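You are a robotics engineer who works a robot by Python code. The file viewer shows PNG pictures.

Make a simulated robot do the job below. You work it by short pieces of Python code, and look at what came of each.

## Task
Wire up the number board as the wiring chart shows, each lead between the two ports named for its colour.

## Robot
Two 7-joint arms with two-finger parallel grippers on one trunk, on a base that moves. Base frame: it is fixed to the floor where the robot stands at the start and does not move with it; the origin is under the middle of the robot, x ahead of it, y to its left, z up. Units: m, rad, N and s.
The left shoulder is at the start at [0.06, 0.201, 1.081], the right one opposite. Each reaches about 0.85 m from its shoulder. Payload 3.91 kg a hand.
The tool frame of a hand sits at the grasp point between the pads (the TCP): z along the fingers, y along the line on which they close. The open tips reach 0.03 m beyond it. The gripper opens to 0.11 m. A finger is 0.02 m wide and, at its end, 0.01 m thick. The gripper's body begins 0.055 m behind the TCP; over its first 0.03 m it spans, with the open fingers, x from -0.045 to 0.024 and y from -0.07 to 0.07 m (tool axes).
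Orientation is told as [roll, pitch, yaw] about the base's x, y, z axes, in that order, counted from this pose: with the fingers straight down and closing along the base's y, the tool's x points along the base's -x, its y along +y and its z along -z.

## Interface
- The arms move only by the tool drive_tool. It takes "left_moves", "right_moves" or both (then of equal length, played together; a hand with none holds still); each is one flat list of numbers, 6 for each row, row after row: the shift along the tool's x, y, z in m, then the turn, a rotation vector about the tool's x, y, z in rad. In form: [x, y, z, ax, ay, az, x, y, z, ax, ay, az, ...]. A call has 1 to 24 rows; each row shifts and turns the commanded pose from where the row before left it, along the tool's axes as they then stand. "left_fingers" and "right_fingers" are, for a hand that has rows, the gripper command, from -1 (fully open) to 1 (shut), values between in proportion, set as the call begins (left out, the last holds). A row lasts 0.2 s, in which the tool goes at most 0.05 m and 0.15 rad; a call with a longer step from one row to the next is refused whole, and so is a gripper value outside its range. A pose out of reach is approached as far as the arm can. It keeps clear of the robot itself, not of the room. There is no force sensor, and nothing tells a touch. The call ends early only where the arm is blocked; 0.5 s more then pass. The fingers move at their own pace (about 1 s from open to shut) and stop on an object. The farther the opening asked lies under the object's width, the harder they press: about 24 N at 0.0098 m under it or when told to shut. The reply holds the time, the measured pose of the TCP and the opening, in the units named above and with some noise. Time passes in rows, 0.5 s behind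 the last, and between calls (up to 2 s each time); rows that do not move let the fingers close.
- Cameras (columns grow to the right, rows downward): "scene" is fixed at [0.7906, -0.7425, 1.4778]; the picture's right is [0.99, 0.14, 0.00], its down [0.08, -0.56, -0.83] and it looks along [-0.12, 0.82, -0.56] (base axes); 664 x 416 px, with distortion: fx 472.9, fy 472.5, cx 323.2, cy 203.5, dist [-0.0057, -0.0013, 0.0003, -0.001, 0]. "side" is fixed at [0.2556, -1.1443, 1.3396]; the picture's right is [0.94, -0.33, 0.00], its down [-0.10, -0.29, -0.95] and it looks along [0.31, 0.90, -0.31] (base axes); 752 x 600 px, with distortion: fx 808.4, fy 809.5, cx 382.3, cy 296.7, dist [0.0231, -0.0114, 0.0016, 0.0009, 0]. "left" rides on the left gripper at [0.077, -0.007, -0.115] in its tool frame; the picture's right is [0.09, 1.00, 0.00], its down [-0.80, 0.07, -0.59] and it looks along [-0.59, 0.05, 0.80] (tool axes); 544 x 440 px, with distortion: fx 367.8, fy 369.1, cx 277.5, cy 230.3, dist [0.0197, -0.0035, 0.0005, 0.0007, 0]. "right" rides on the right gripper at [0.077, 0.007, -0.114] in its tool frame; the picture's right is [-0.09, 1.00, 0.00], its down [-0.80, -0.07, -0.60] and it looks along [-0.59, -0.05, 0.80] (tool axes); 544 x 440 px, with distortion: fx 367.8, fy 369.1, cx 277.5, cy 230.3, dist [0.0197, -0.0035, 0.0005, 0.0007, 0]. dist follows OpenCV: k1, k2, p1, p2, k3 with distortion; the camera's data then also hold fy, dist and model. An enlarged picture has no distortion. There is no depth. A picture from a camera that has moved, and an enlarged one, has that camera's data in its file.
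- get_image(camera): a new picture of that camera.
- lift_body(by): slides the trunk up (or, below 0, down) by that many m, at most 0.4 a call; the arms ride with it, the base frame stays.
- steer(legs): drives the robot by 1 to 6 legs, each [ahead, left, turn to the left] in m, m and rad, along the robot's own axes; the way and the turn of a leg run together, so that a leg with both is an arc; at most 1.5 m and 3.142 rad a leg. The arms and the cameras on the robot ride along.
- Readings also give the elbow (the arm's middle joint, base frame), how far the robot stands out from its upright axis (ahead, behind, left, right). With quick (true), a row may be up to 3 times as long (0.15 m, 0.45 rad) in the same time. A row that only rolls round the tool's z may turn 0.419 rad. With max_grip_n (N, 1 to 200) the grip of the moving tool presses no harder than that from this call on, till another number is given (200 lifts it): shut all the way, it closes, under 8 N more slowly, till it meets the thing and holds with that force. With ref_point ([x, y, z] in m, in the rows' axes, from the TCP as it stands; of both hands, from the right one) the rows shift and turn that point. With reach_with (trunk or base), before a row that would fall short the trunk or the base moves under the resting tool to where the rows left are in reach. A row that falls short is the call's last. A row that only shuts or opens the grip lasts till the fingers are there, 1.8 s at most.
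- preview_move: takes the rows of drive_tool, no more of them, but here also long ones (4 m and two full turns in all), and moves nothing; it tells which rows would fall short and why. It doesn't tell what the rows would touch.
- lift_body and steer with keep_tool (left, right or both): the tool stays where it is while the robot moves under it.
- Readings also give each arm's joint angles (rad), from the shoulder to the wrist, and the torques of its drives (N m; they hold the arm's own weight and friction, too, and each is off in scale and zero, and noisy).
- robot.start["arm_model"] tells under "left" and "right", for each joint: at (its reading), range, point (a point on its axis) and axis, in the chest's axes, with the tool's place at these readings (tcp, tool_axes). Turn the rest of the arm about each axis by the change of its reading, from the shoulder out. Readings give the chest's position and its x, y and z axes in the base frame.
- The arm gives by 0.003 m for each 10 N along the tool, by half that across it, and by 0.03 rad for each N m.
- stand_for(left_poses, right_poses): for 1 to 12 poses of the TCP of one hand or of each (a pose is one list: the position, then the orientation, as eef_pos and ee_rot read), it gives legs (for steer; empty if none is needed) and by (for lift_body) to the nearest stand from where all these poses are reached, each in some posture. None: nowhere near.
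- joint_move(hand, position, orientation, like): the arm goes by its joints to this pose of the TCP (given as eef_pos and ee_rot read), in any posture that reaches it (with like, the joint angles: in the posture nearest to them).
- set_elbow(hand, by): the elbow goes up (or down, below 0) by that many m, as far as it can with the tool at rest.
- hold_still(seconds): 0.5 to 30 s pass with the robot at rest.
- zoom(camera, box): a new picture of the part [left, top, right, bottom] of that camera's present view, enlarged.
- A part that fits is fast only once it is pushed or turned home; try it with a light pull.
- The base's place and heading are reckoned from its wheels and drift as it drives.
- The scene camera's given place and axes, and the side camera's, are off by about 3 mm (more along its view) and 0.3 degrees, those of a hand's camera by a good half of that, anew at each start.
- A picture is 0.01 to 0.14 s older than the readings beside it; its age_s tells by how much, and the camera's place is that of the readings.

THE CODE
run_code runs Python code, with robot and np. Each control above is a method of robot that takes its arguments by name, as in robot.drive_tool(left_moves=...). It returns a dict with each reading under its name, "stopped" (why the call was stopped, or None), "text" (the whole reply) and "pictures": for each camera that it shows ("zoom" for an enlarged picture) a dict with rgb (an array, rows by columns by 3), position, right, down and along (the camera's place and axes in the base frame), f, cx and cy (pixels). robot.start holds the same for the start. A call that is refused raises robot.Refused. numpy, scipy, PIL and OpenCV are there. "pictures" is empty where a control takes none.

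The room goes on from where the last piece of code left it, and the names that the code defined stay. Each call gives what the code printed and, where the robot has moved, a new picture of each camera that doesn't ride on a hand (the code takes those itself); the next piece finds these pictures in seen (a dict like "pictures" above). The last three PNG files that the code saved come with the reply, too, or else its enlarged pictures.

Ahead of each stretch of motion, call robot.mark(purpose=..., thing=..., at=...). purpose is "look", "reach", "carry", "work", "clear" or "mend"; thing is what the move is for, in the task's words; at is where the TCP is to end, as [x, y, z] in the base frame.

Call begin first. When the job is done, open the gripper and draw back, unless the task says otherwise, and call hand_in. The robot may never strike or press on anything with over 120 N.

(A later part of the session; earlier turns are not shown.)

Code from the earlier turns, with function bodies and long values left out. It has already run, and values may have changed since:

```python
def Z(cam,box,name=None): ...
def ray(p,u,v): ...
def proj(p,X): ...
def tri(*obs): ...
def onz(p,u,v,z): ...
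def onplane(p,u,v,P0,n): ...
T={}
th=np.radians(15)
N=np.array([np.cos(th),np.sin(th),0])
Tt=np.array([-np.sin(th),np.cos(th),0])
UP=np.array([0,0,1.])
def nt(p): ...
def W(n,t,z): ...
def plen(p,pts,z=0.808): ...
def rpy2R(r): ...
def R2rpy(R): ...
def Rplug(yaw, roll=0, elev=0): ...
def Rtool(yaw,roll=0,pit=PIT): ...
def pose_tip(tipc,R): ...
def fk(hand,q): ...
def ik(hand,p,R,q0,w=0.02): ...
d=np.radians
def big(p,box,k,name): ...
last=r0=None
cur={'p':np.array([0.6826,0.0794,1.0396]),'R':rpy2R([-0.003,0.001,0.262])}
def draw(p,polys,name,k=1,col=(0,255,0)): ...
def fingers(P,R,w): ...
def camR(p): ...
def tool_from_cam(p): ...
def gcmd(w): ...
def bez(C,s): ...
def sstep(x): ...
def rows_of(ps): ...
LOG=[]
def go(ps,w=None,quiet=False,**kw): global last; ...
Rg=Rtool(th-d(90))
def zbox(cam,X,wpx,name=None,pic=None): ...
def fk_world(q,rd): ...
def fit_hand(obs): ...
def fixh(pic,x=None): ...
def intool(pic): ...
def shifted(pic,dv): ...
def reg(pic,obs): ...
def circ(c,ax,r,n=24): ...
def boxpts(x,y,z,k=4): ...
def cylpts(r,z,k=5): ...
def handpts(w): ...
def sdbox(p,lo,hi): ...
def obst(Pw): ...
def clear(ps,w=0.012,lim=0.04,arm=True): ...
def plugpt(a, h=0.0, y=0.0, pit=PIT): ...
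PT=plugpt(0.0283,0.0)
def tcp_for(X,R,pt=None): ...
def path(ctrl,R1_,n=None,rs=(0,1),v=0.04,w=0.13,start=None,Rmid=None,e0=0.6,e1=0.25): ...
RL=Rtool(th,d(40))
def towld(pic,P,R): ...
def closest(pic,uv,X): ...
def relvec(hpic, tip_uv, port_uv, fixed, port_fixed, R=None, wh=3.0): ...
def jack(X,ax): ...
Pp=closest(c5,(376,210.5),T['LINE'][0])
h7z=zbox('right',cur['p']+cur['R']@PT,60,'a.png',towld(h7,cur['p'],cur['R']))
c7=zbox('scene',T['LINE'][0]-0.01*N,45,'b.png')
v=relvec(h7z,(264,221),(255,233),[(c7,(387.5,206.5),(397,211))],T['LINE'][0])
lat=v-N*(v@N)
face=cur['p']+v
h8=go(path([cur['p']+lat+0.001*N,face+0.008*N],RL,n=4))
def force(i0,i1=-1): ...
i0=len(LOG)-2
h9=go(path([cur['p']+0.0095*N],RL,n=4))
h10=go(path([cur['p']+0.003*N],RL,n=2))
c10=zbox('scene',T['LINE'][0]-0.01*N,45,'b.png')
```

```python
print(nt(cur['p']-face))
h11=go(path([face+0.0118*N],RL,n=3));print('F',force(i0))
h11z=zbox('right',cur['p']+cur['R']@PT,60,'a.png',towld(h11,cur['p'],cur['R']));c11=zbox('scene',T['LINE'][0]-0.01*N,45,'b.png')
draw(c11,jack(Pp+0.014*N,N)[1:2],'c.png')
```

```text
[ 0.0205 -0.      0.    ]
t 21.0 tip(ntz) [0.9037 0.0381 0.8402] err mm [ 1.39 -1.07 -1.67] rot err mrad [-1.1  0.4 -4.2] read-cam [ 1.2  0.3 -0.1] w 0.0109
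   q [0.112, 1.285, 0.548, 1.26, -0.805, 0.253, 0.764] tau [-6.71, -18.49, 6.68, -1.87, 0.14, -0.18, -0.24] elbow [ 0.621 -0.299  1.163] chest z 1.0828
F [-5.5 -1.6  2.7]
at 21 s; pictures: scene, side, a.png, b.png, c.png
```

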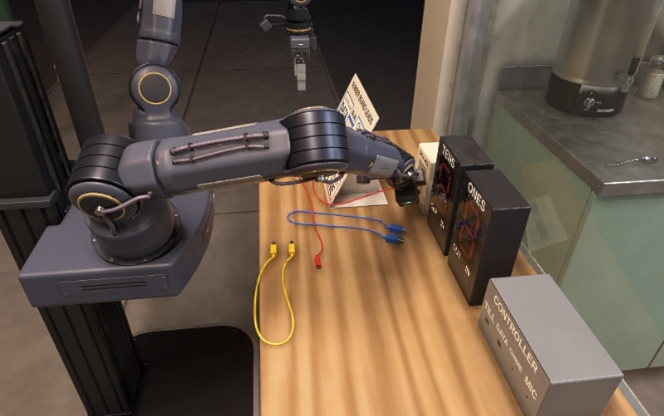

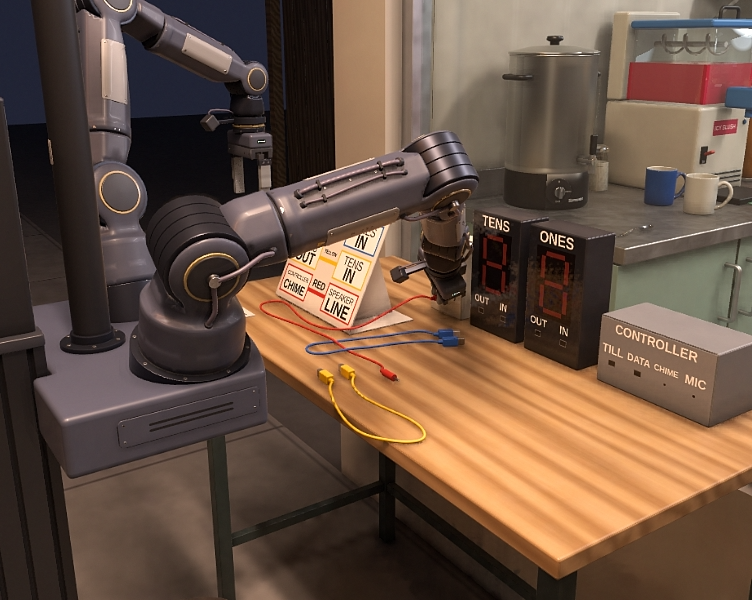

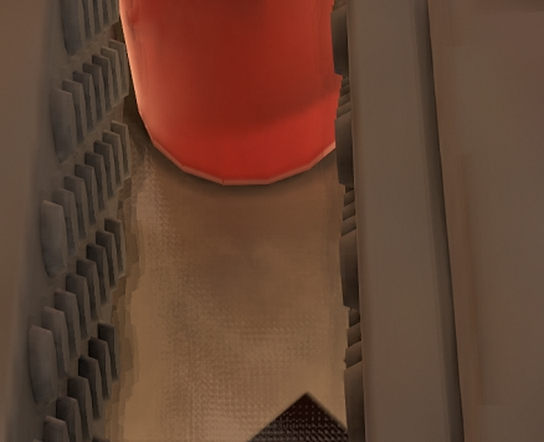

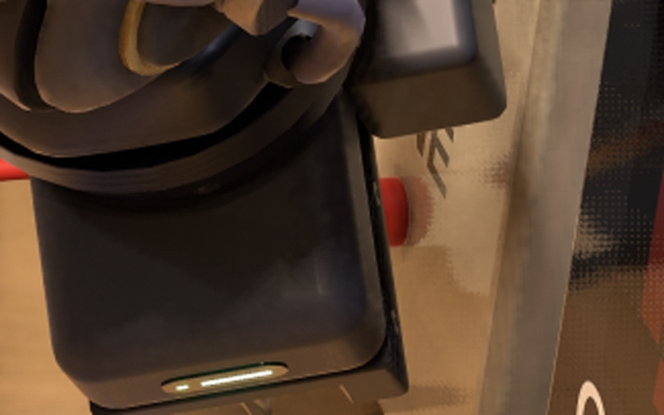

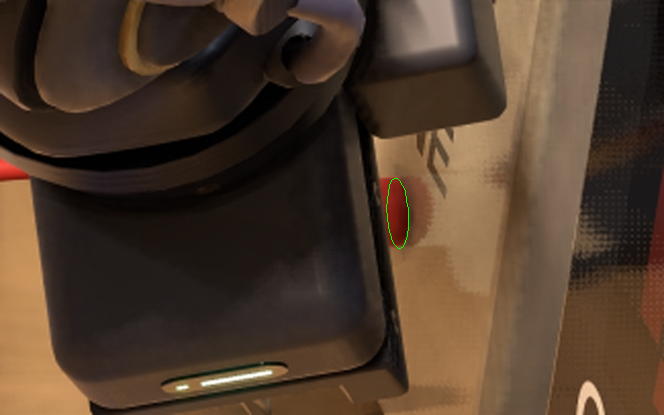

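```python
sr=zbox('side',T['r1front'][0],70,'a.png');cr=zbox('scene',T['r1front'][0],80,'b.png')
print(proj(sr,T['r1tip'][0]),proj(cr,T['r1tip'][0]))
tipg=W(0.6432,-0.1583,0.8068);Pg=pose_tip(tipg,Rg)
p1=path([cur['p']-0.05*RL[:,2],W(.76,-.10,.93),Pg-0.11*Rg[:,2],Pg],Rg,rs=(0.13,0.8),e0=0.4,e1=0.15)
print(len(p1));clear(p1,w=0.032);print([nt(p+0.03*R[:,2]).round(3) for p,R in p1])
```

```text
[436.0612 320.9806] [340.5586 247.2149]
19
{('finger', 'spk'): (0.0165, 0), ('finger', 'tens'): (0.037, 0), ('finger', 'table'): (0.0006, 18), ('body', 'spk'): (0.0211, 0), ('body', 'tens'): (0.0197, 0)} q end [-0.92  1.16 -0.67  1.87 -0.12  0.64  2.17]
[array([0.892, 0.027, 0.853]), array([0.874, 0.01 , 0.865]), array([ 0.859, -0.004,  0.871]), array([ 0.845, -0.017,  0.875]), array([ 0.831, -0.029,  0.879]), array([ 0.817, -0.041,  0.881]), array([ 0.803, -0.051,  0.883]), array([ 0.789, -0.061,  0.884]), array([ 0.774, -0.071,  0.885]), array([ 0.759, -0.08 ,  0.885]), array([ 0.743, -0.089,  0.885]), array([ 0.727, -0.098,  0.883]), array([ 0.709, -0.107,  0.881]), array([ 0.69 , -0.116,  0.876]), array([ 0.672, -0.126,  0.867]), array([ 0.654, -0.137,  0.849]), array([ 0.646, -0.147,  0.83 ]), array([ 0.644, -0.154,  0.815]), array([ 0.643, -0.158,  0.807])]
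at 21 s; pictures: a.png, b.png
```

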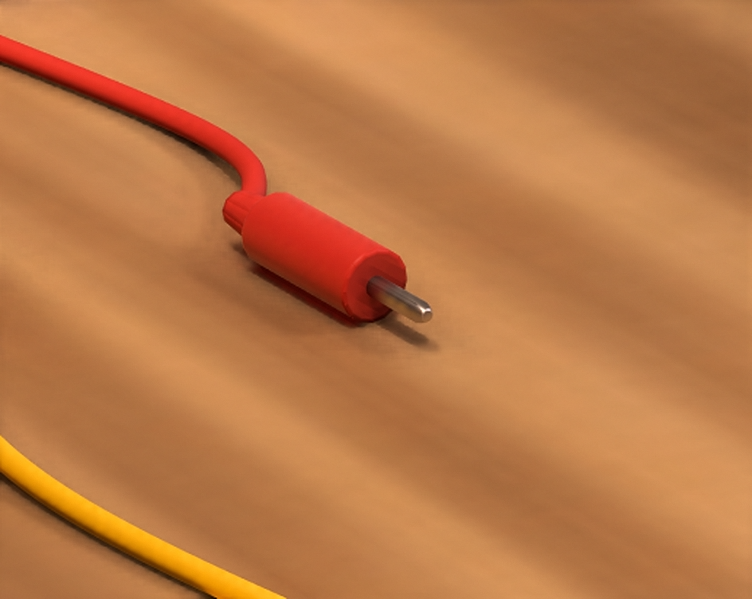

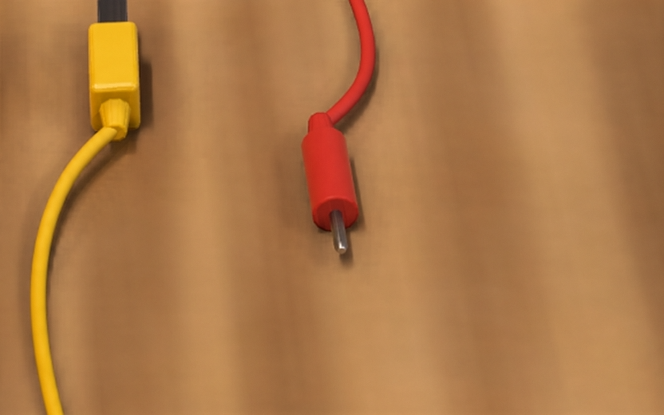

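```python
robot.mark(purpose='clear',thing='red lead, plug in SPEAKER LINE',at=list(cur['p']))
go([(cur['p'],cur['R'])],w=0.032,quiet=True)
robot.mark(purpose='reach',thing='red lead, plug for CONTROLLER CHIME',at=list(Pg))
h12=go(p1)
h12z=zbox('right',cur['p']+cur['R']@plugpt(0.005),110,'a.png',towld(h12,cur['p'],cur['R']));s12=zbox('side',tipg+0.006*N,70,'b.png');sl=zbox('side',T['LINE'][0]-0.01*N,60,'c.png')
```

```text
t 26.6 tip(ntz) [ 0.6428 -0.1601  0.8046] err mm [-0.45 -1.79 -2.17] rot err mrad [ 0.7 -1.5  0.3] read-cam [-0.4  1.1  1.2] w 0.0317
   q [-0.899, 1.159, -0.646, 1.868, -0.166, 0.625, 2.206] tau [-3.47, -13.08, -0.88, -3.18, -0.22, 0.45, -0.31] elbow [ 0.494 -0.051  1.293] chest z 1.0828
at 27 s; pictures: scene, side, a.png, b.png, c.png
```

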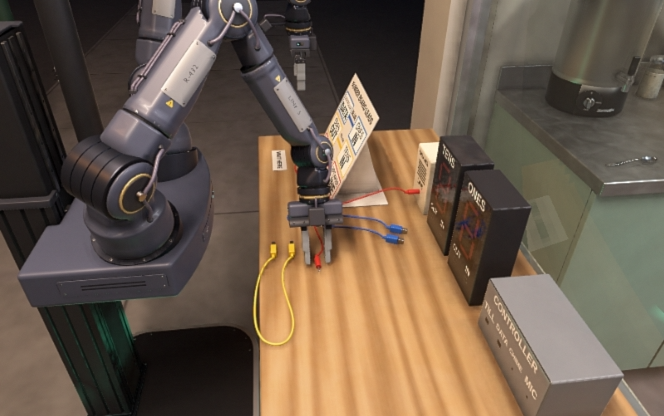

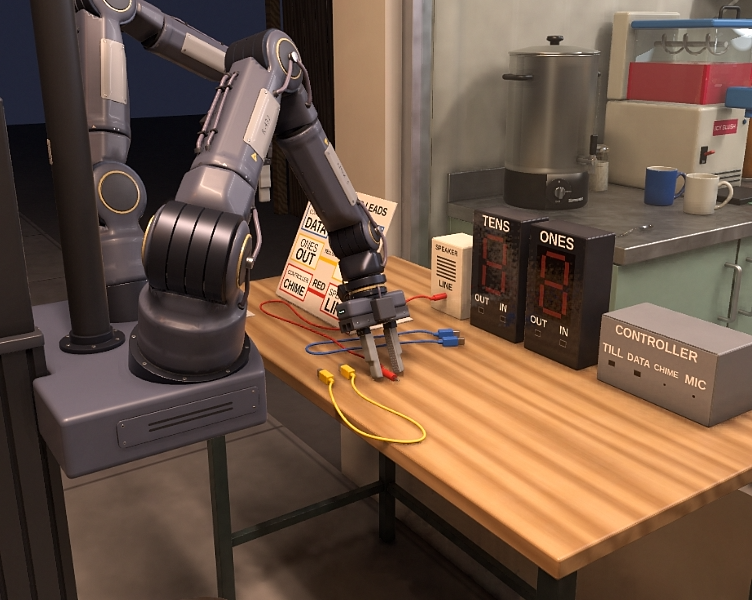

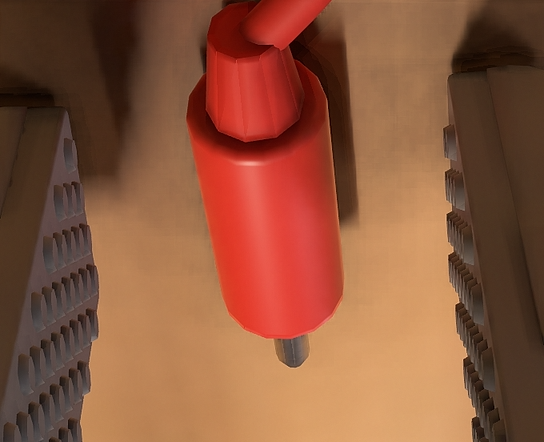

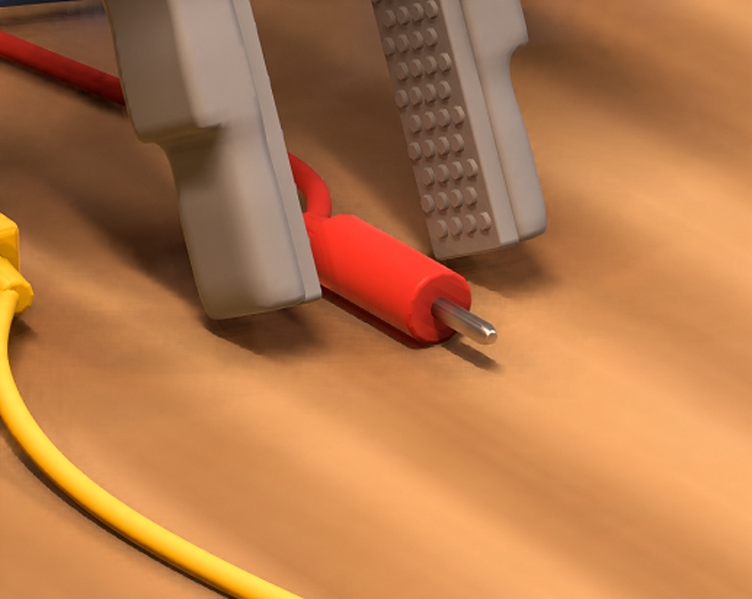

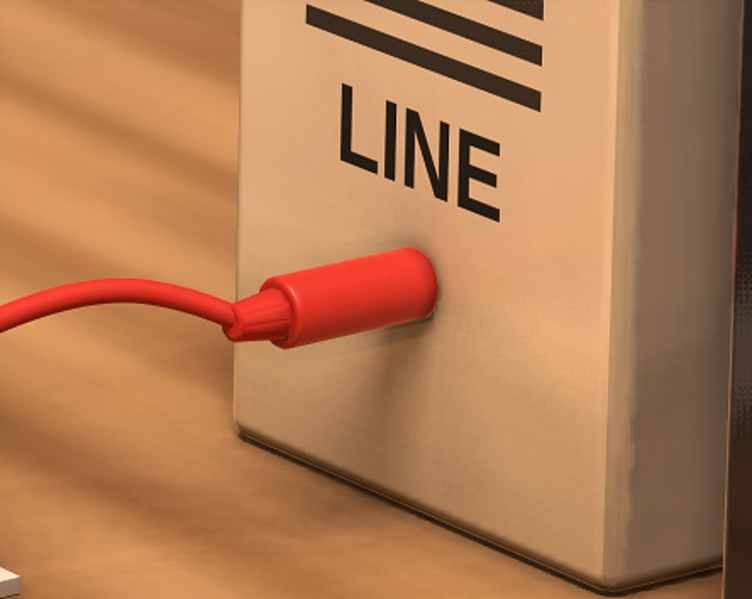

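```python
print('LINE in cmd frame',nt(face+RL@PT))
h13=go([(cur['p'],cur['R'])],w=0)
CH=W(0.9155,-0.4885,0.8418);RI=Rtool(th)
pre=tcp_for(CH-0.016*N,RI)
ps=path([cur['p']+0.03*UP-0.04*Tt,W(.68,-.40,.885),pre-0.08*N+0.005*UP,pre],RI,rs=(0.06,0.85))
print(len(ps));clear(ps,lim=0.03);print([nt(p+R@PT).round(3) for p,R in ps]);print(robot.preview_move(right_moves=rows_of(ps))['text'])
if 0.009<last['right_grip_width']<0.013:
    robot.mark(purpose='carry',thing='red lead, plug to CONTROLLER CHIME',at=list(pre))
    h14=go(ps)
    h14z=zbox('right',cur['p']+cur['R']@PT+0.008*N,60,'a.png',towld(h14,cur['p'],cur['R']));s14=zbox('side',T['CHIME'][0]-0.015*N,60,'b.png');c14=zbox('scene',T['CHIME'][0]-0.015*N,50,'c.png')
```

```text
LINE in cmd frame [0.9188 0.0393 0.8419]
t 27.4 tip(ntz) [ 0.6423 -0.1605  0.8048] err mm [-0.94 -2.23 -2.  ] rot err mrad [ 0.1 -0.7  0.3] read-cam [-0.4  1.1  1.3] w 0.0107
   q [-0.899, 1.159, -0.646, 1.869, -0.166, 0.625, 2.204] tau [-3.84, -13.35, -1.0, -2.86, -0.23, 0.53, -0.29] elbow [ 0.495 -0.053  1.292] chest z 1.0828
17
{('finger', 'table'): (0.0114, 0)} q end [ 0.73  0.92  0.45  1.21 -0.74  0.6  -0.09]
[array([ 0.645, -0.21 ,  0.818]), array([ 0.654, -0.239,  0.825]), array([ 0.666, -0.267,  0.831]), array([ 0.678, -0.292,  0.835]), array([ 0.69 , -0.314,  0.838]), array([ 0.703, -0.335,  0.841]), array([ 0.716, -0.354,  0.843]), array([ 0.729, -0.372,  0.845]), array([ 0.743, -0.39 ,  0.846]), array([ 0.758, -0.407,  0.847]), array([ 0.775, -0.424,  0.848]), array([ 0.794, -0.441,  0.848]), array([ 0.817, -0.458,  0.847]), array([ 0.843, -0.472,  0.846]), array([ 0.867, -0.483,  0.844]), array([ 0.886, -0.488,  0.843]), array([ 0.9  , -0.488,  0.842])]
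every row is in reach
t 31.2 tip(ntz) [ 0.87   -0.4903  0.8391] err mm [-1.16 -1.73 -2.66] rot err mrad [-1.1 -0.1 -3.6] read-cam [ 1.3 -0.7 -0.1] w 0.0107
   q [0.744, 0.932, 0.475, 1.206, -0.782, 0.609, -0.075] tau [-5.04, -19.56, 5.27, -4.53, -0.04, -0.34, -0.27] elbow [ 0.5   -0.475  1.208] chest z 1.0828
at 32 s; pictures: scene, side, a.png, b.png, c.png
```

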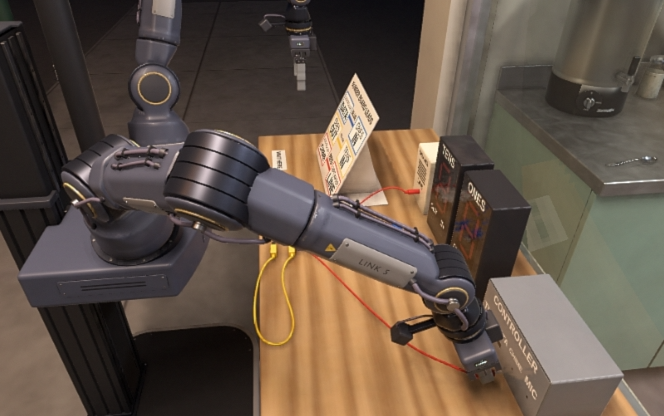

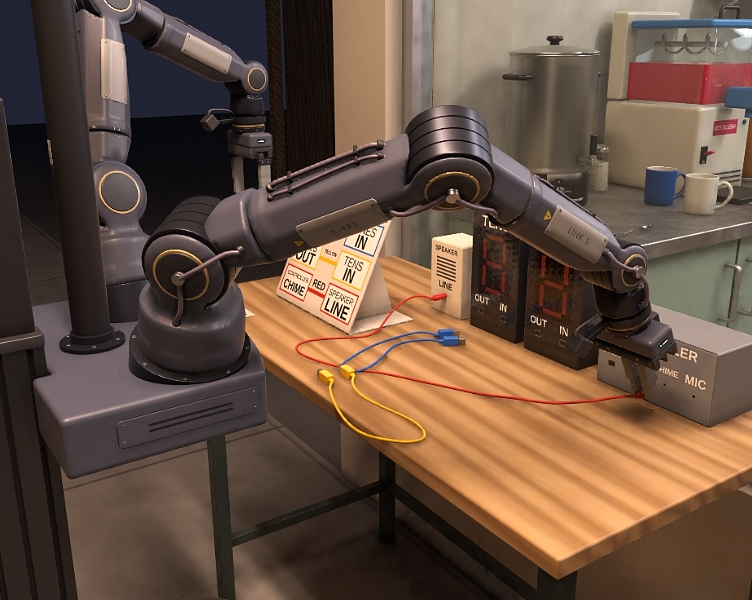

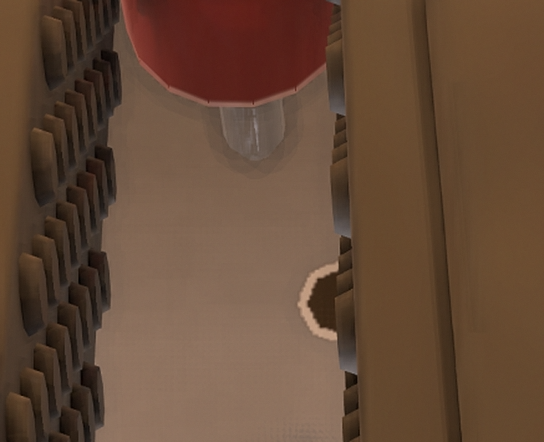

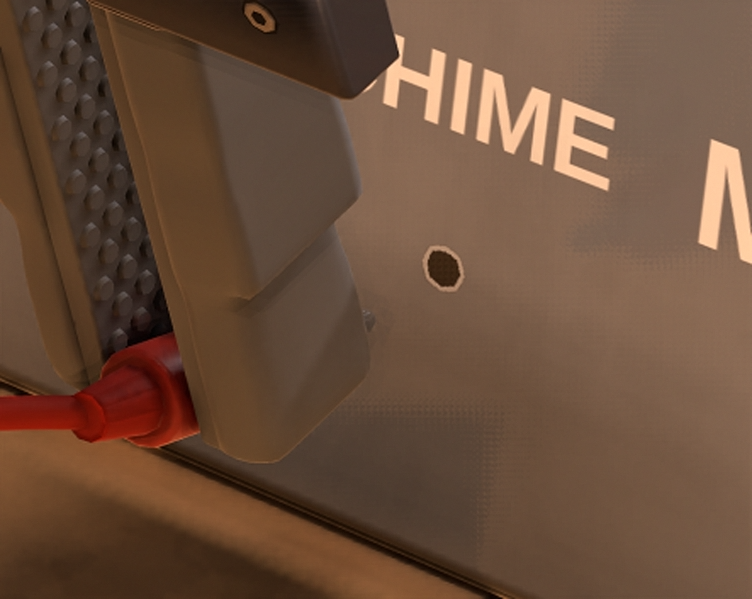

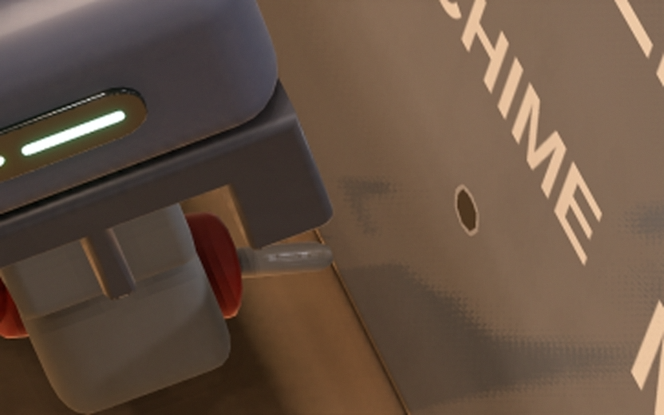

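```python
v=relvec(h14z,(254,145),(345,301),[(c14,(330,257.5),(467,210)),(s14,(372,320),(443,269))],T['CHIME'][0])
tgt=cur['p']+v-0.003*N
h15=go(path([cur['p']+v-0.011*N,tgt],RI,n=4))
h15z=zbox('right',cur['p']+cur['R']@PT,60,'a.png',towld(h15,cur['p'],cur['R']));s15=zbox('side',T['CHIME'][0]-0.015*N,60,'b.png');c15=zbox('scene',T['CHIME'][0]-0.015*N,50,'c.png')
```

```text
port-tip mm (n,t,z) [18.65  4.14  0.22] resid mm [0.11 0.22 0.2 ] tip in tool vs PT [ 0.23 -0.38  0.13]
t 32.7 tip(ntz) [ 0.8865 -0.4867  0.8408] err mm [-0.3  -2.23 -1.19] rot err mrad [-0.7 -0.1 -4. ] read-cam [ 0.3  1.2 -0.2] w 0.0107
   q [0.71, 0.963, 0.473, 1.143, -0.778, 0.639, -0.077] tau [-5.05, -19.32, 5.27, -5.01, 0.04, -0.25, -0.33] elbow [ 0.513 -0.468  1.202] chest z 1.0828
at 33 s; pictures: scene, side, a.png, b.png, c.png
```

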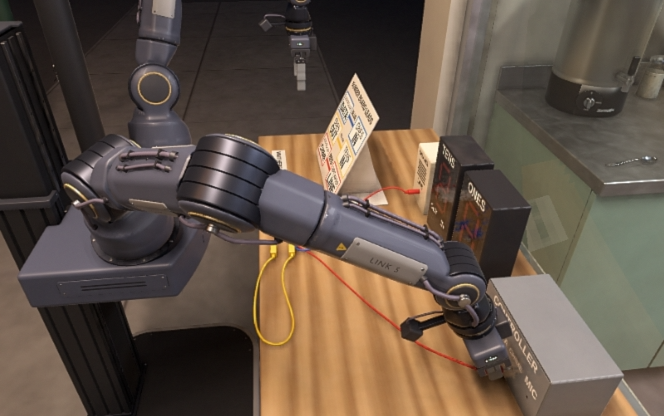

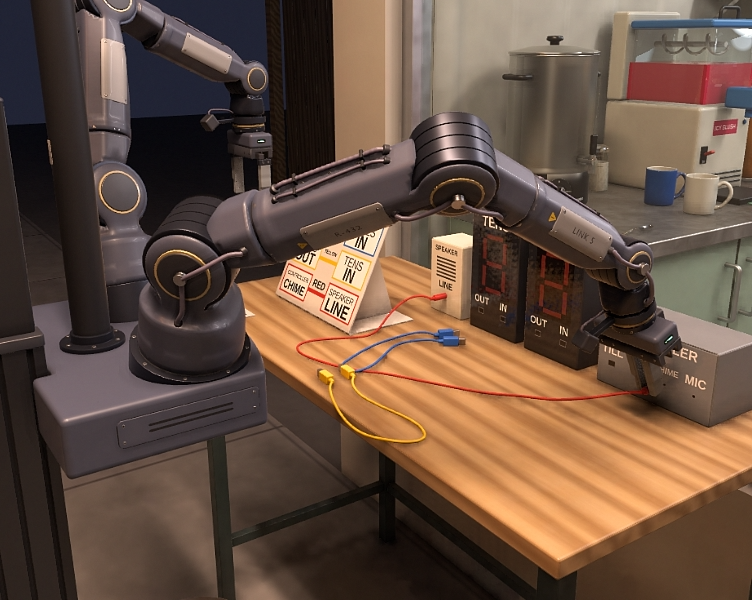

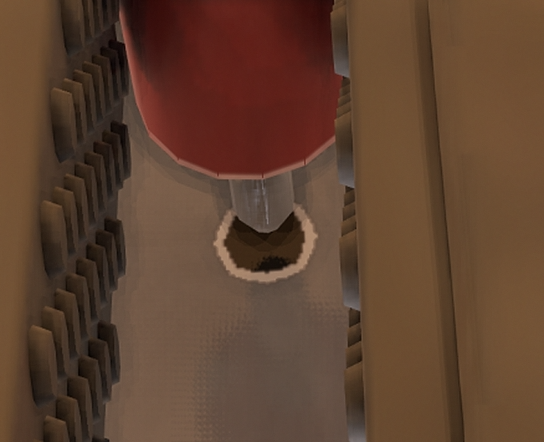

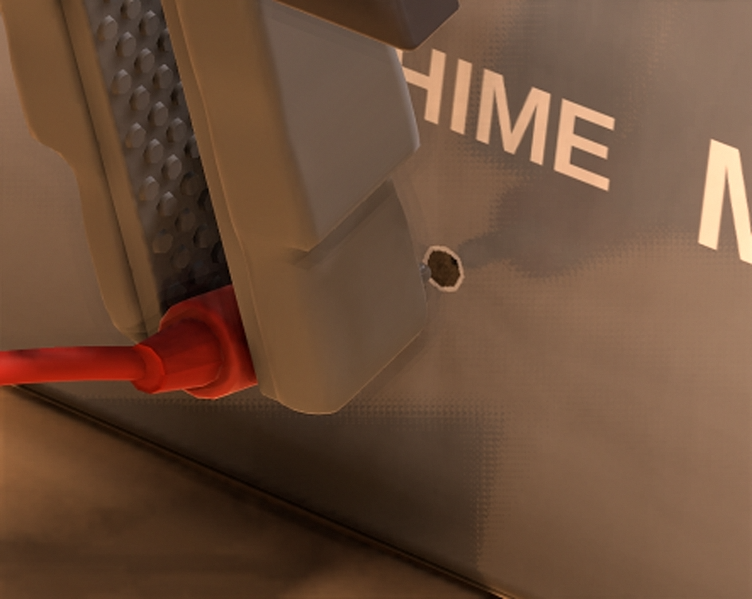

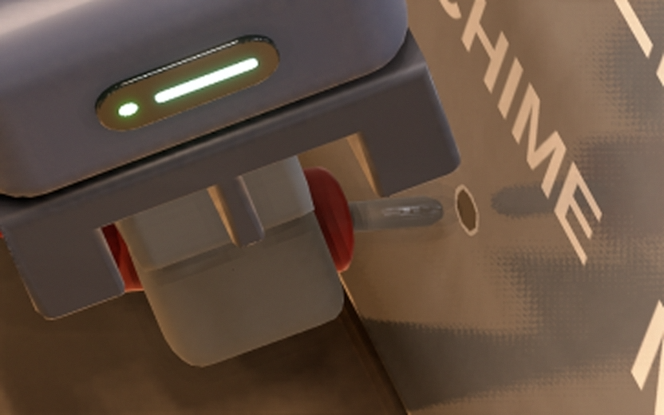

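```python
v=relvec(h15z,(264,217),(266,241),[(c15,(441,210.5),(467,210))],T['CHIME'][0])
lat=v-N*(v@N);face=cur['p']+v;i0=len(LOG)-1
robot.mark(purpose='work',thing='red lead, plug into CONTROLLER CHIME',at=list(face+0.014*N))
h16=go(path([cur['p']+lat+0.001*N,face+0.007*N],RI,n=3,e1=1),quiet=True);F=force(i0);print(F)
if F[0]<9:
    h16=go(path([face+0.021*N],RI,n=5,e0=1));print(force(i0))
h16z=zbox('right',cur['p']+cur['R']@PT,60,'a.png',towld(h16,cur['p'],cur['R']));s16=zbox('side',T['CHIME'][0]-0.015*N,60,'b.png');c16=zbox('scene',T['CHIME'][0]-0.015*N,50)
Pp=closest(c15,(467,210),T['CHIME'][0]);draw(c16,jack(Pp+0.014*N,N)[1:3],'c.png')
```

```text
port-tip mm (n,t,z) [ 3.25 -0.12 -0.37] resid mm [0.02 0.07] tip in tool vs PT [ 0.23 -0.35  0.13]
[ 4.7 -1.3  0.3]
t 35.0 tip(ntz) [ 0.9034 -0.486   0.8404] err mm [-7.24 -1.51 -1.  ] rot err mrad [ 0.2 16.8 -2.2] read-cam [-0.2 -0.5 -0.9] w 0.0107
   q [0.688, 1.026, 0.51, 1.025, -0.798, 0.721, -0.094] tau [-8.96, -20.93, 8.2, -8.83, 0.06, -3.51, -0.29] elbow [ 0.524 -0.467  1.182] chest z 1.0842
[15.6 -1.7 -0.7]
at 35 s; pictures: scene, side, a.png, b.png, c.png
```

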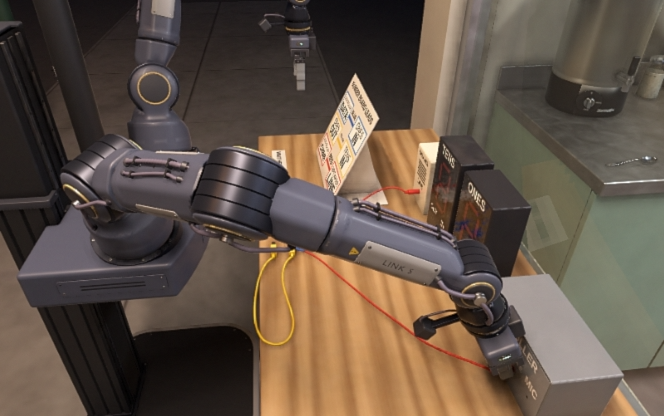

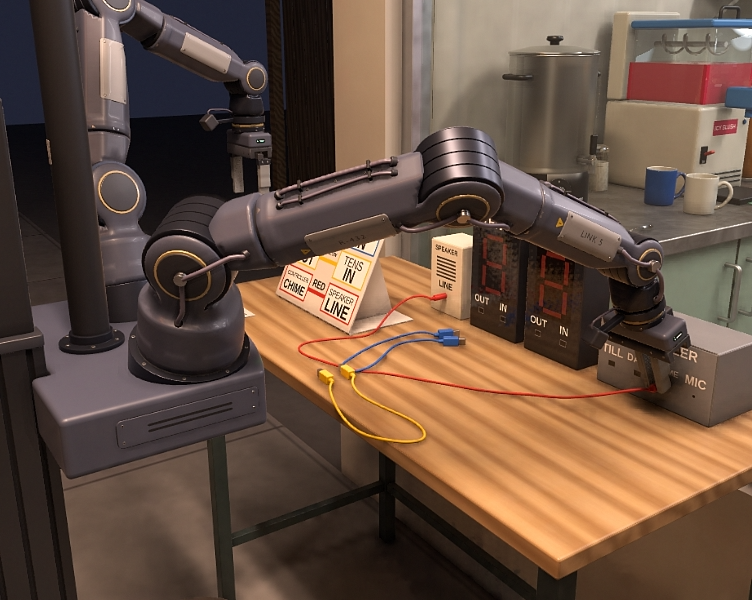

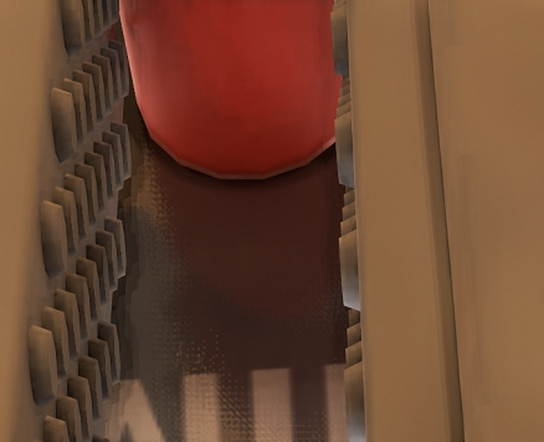

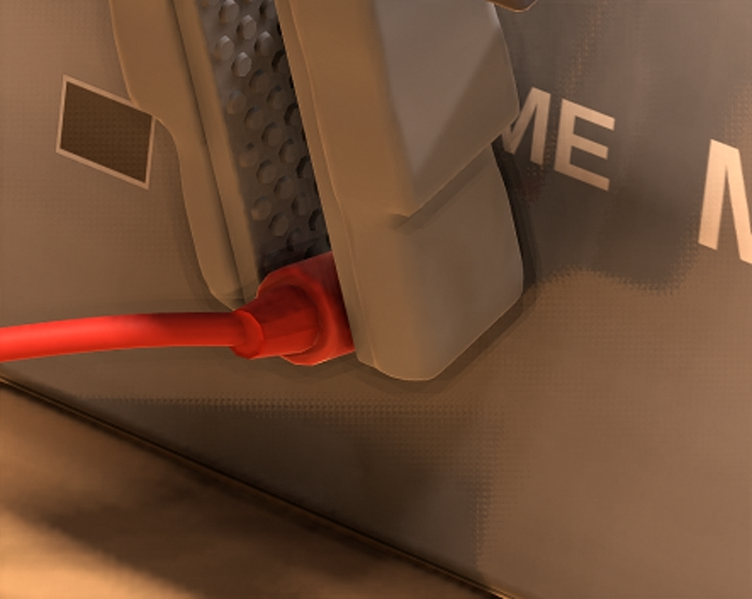

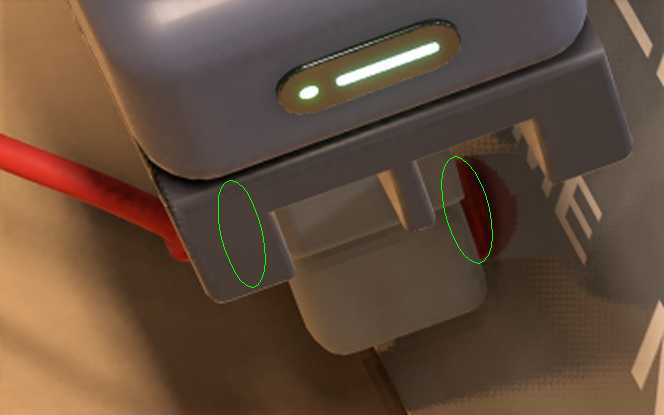

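```python
h17=go(path([face+0.012*N],RI,n=3));print(force(i0))
c17=zbox('scene',T['CHIME'][0]-0.015*N,50);draw(c17,jack(Pp+0.014*N,N)[1:3],'a.png')
sb=Z('side',[290,290,480,442],'b.png');sb2=Z('side',[420,315,480,363],'c.png')
```

```text
t 35.9 tip(ntz) [ 0.9036 -0.4871  0.8395] err mm [ 1.39 -2.55 -2.21] rot err mrad [-2.5 -2.6 -2.8] read-cam [1.2 0.4 0.4] w 0.0107
   q [0.696, 1.012, 0.504, 1.058, -0.803, 0.682, -0.084] tau [-4.58, -19.78, 4.71, -4.27, 0.04, 0.09, -0.28] elbow [ 0.523 -0.47   1.186] chest z 1.083
[-2.   0.3  0.3]
at 36 s; pictures: scene, side, a.png, b.png, c.png
```

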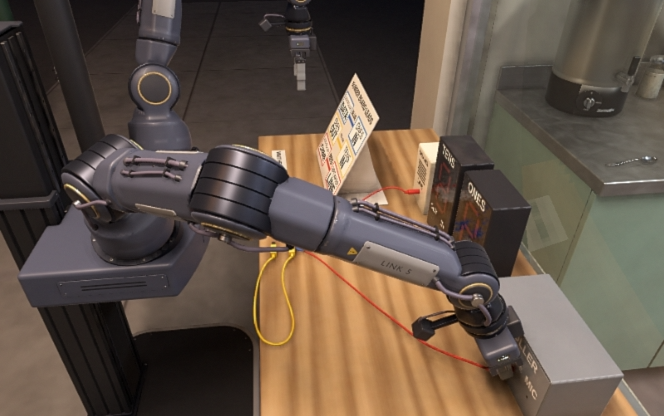

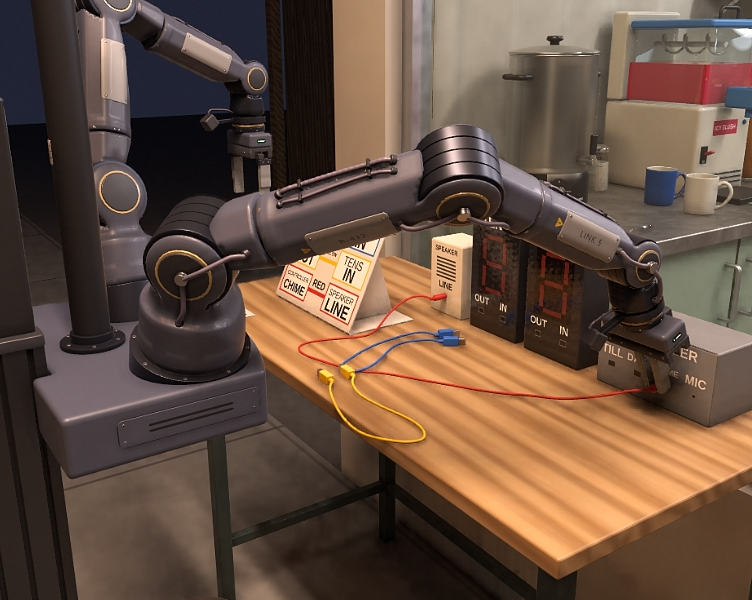

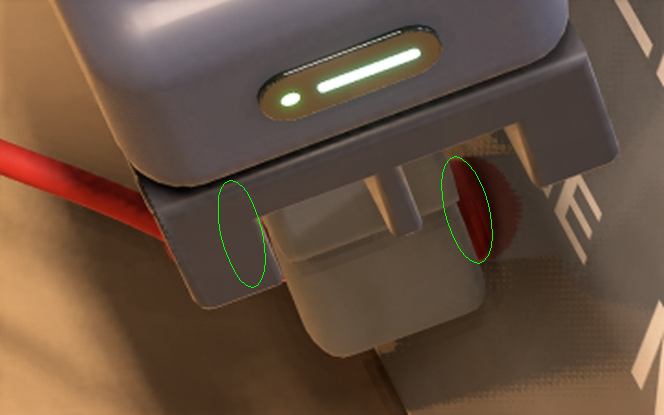

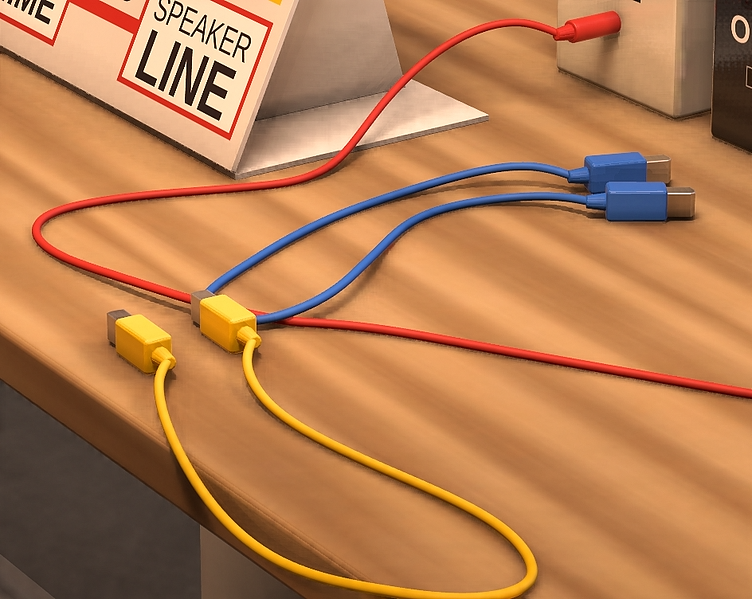

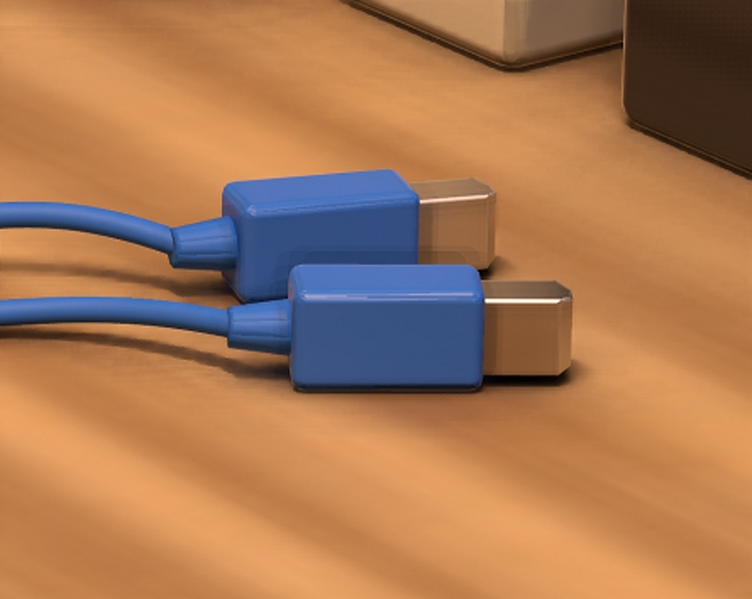

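```python
for nm,uvs in [('b2',[(297,390),(480,389)]),('b1',[(244,301),(415,281)])]:
    A_,B_=[nt(onz(sb2,*uv,0.8055)) for uv in uvs];print(nm,A_,B_,np.degrees(np.arctan2(*(B_-A_)[1::-1])))
print('necks',nt(onz(sb2,229,327,0.8127)),nt(onz(sb2,171,247,0.813)))
# plug model: origin at the centre of the body's front face, x to the tip
BL,BW,BH,ML,MW,MH=0.028,0.0157,0.012,0.012,0.0117,0.008
def rj(C,R):
    def bx(x0,x1,w,h):
        c=lambda x,y,z:C+R@np.array([x,y*w/2,z*h/2]);s=[(1,1),(1,-1),(-1,-1),(-1,1),(1,1)]
        return [[c(x0,*a) for a in s],[c(x1,*a) for a in s]]+[[c(x0,*a),c(x1,*a)] for a in s[:4]]
    return bx(-BL,0,BW,BH)+bx(0,ML,MW,MH)+[circ(C-R[:,0]*(BL+.009),R[:,0],.003)]
nk=onz(sb2,229,327,0.8127);yw=th+d(-36)
for yw in (th+d(-37),):
    Rp=Rplug(yw,np.pi/2);C=nk+Rp[:,0]*(BL+.009);draw(sb2,rj(C,Rp),'a.png');print(nt(C))
```

```text
b2 [ 0.8122 -0.0995  0.8055] [ 0.8345 -0.1141  0.8055] -33.27635175660377
b1 [ 0.8283 -0.0664  0.8055] [ 0.8547 -0.0741  0.8055] -16.286052869986886
necks [ 0.8081 -0.0885  0.8127] [ 0.821 -0.058  0.813]
[ 0.8376 -0.1108  0.8127]
at 36 s; pictures: a.png
```

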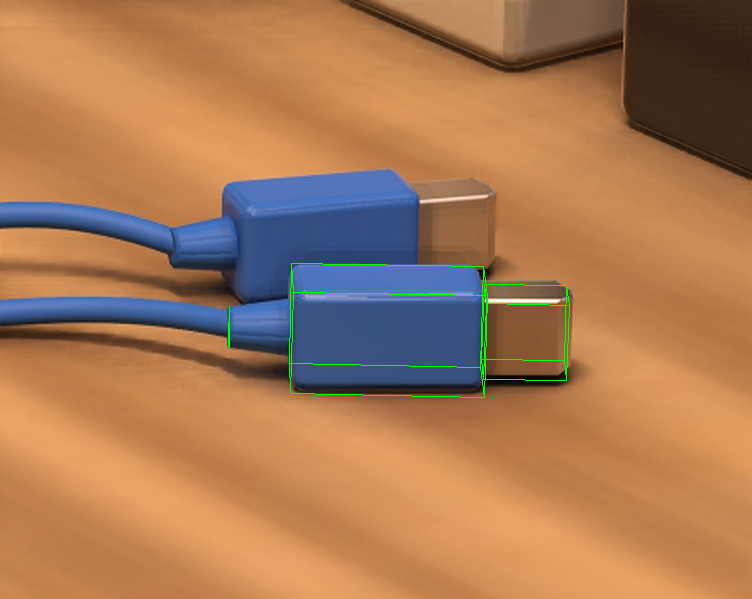

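```python
print('CHIME cmd',nt(face+RI@PT))
OFF=np.array([-0.0047,0.0044,-0.003]);OW=W(*OFF);ZT=0.8019
yw=th+d(-34);Rp=Rplug(yw);Cb=W(0.839,-0.109,0.8127)+OW
Rb2=Rtool(yw)
hov=Cb-0.0085*Rp[:,0]-0.007*Rp[:,1];hov[2]=ZT+0.0042+0.030
Ph=pose_tip(hov,Rb2)
p1=path([cur['p']-0.07*RI[:,2],W(.83,-.33,.935),Ph+0.05*UP-0.01*Rp[:,0],Ph],Rb2,rs=(0.15,0.85),e0=0.35,e1=0.2)
print(len(p1));clear(p1,w=0.034);print([nt(p+0.03*R[:,2]).round(3) for p,R in p1])
robot.mark(purpose='clear',thing='red lead, plug in CONTROLLER CHIME',at=list(cur['p']))
go([(cur['p'],cur['R'])],w=0.034,quiet=True)
robot.mark(purpose='reach',thing='blue lead, plug for CONTROLLER DATA',at=list(Ph))
h18=go(p1)
def views(X,hw=120,sw=70,cw=70,save=True):
    hp=towld(robot.get_image(camera='right')['pictures']['right'],cur['p'],cur['R'])
    a=towld(zbox('right',X,hw,'a.png' if save else None,hp),cur['p'],cur['R']);b=zbox('side',X-OW,sw,'b.png' if save else None);c=zbox('scene',X-OW,cw,'c.png' if save else None);return a,b,c
V=views(Cb-0.01*Rp[:,0],150)
```

```text
CHIME cmd [ 0.9184 -0.4845  0.8417]
13
{('finger', 'ctl'): (0.0141, 0), ('finger', 'table'): (0.0299, 12)} q end [-0.34  1.06  0.02  1.49 -1.13  0.78  1.79]
[array([ 0.893, -0.479,  0.859]), array([ 0.88 , -0.455,  0.877]), array([ 0.869, -0.419,  0.887]), array([ 0.86 , -0.382,  0.892]), array([ 0.853, -0.345,  0.894]), array([ 0.846, -0.307,  0.893]), array([ 0.84 , -0.27 ,  0.891]), array([ 0.834, -0.232,  0.887]), array([ 0.829, -0.194,  0.881]), array([ 0.825, -0.157,  0.872]), array([ 0.822, -0.127,  0.861]), array([ 0.822, -0.109,  0.848]), array([ 0.823, -0.106,  0.836])]
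t 40.5 tip(ntz) [ 0.8251 -0.1061  0.8334] err mm [ 1.79 -0.26 -2.79] rot err mrad [-5.6 -0.9 -2.7] read-cam [ 0.4  0.8 -1.5] w 0.0339
   q [-0.36, 1.068, -0.016, 1.491, -1.11, 0.756, 1.791] tau [-4.99, -17.25, 2.92, -4.53, -0.38, 0.27, -0.36] elbow [ 0.58  -0.191  1.267] chest z 1.0831
at 41 s; pictures: scene, side, a.png, b.png, c.png
```

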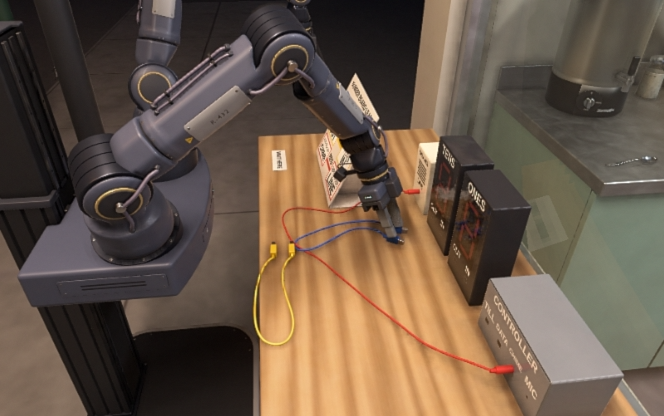

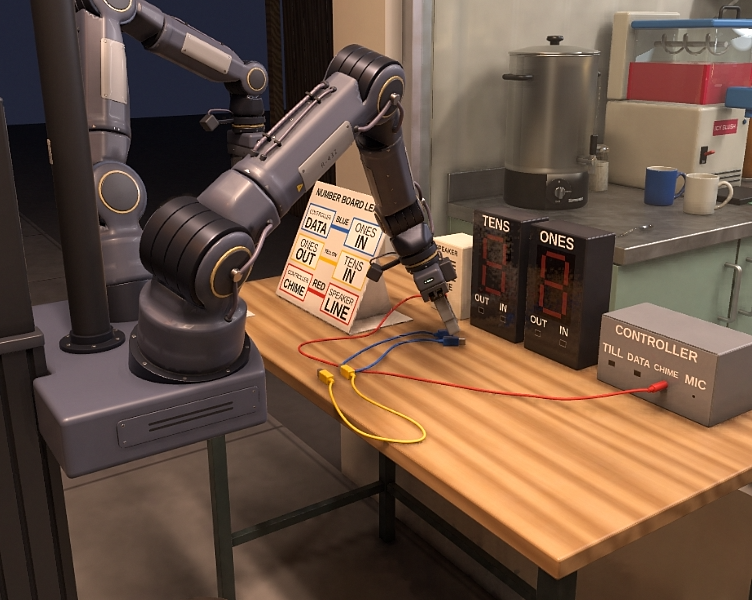

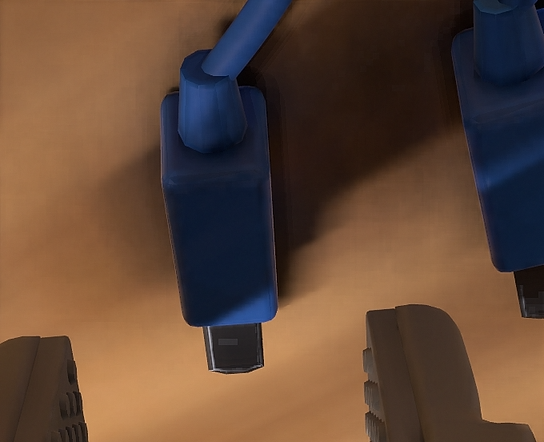

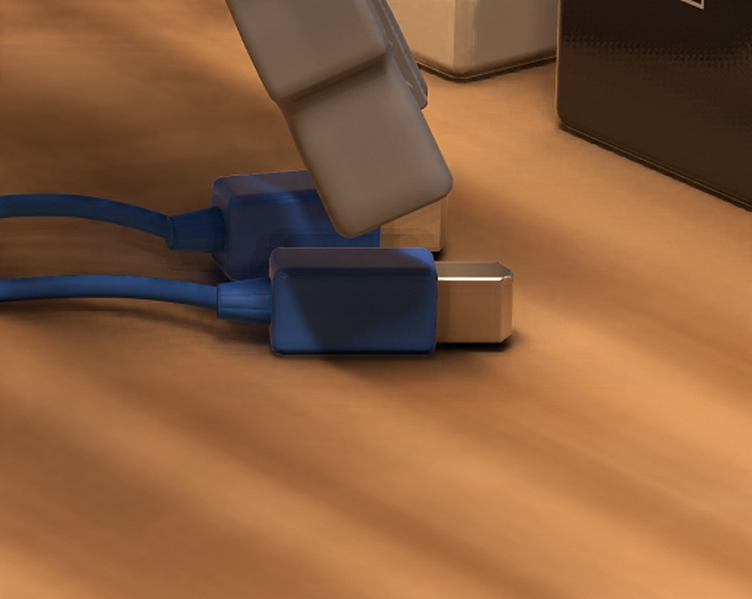

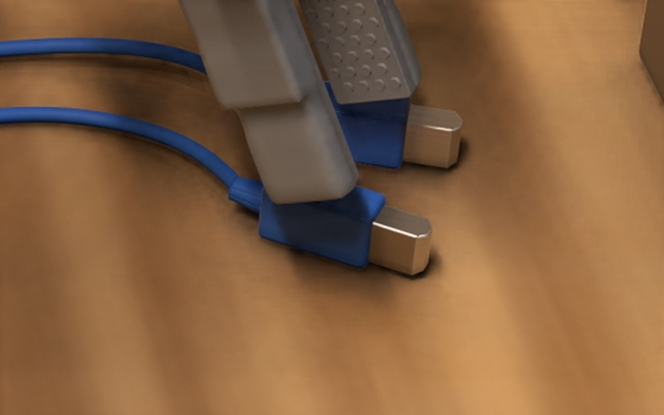

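```python
def TP(x,y,z): return cur['p']+cur['R']@np.array([x,y,z])
wv=last['right_grip_width']/2+0.0006
cr_=reg(V[2],[(TP(.0098,wv,.0298),(337,104)),(TP(-.0098,wv,.0298),(409,97))]);print(nt(cr_['position']-V[2]['position']))
sr_=reg(V[1],[(TP(.0098,-wv-.007,.0298),(341,241)),(TP(-.0098,-wv-.007,.0298),(458,187))]);print(nt(sr_['position']-V[1]['position']))
nk,e=tri((V[0],205,65),(sr_,219,302),(cr_,231,190));print(nt(nk),e)
tp,e=tri((V[0],236,373),(sr_,511,271),(cr_,429,224));print(nt(tp),e)
yw=np.arctan2(*(tp-nk)[1::-1]);print(np.degrees(yw-th),np.linalg.norm((tp-nk)[:2]))
Rp=Rplug(yw,np.pi/2);C=nk+Rp[:,0]*(BL+.009)
F=fingers(cur['p'],cur['R'],2*wv)
draw(V[0],rj(C,Rp)+F,'a.png',2);draw(sr_,rj(C,Rp)+F,'b.png');draw(cr_,rj(C,Rp)+F,'c.png');print(nt(C))
```

```text
[-0.0069  0.0026  0.0005]
[-0.0048  0.0025 -0.0032]
[ 0.8008 -0.0892  0.8107] [0.0002, 0.0003, 0.0002]
[ 0.8415 -0.1168  0.8169] [0.0008, 0.0004, 0.001]
-34.17290248415697 0.04920754045547561
[ 0.8314 -0.11    0.8107]
at 41 s; pictures: a.png, b.png, c.png
```

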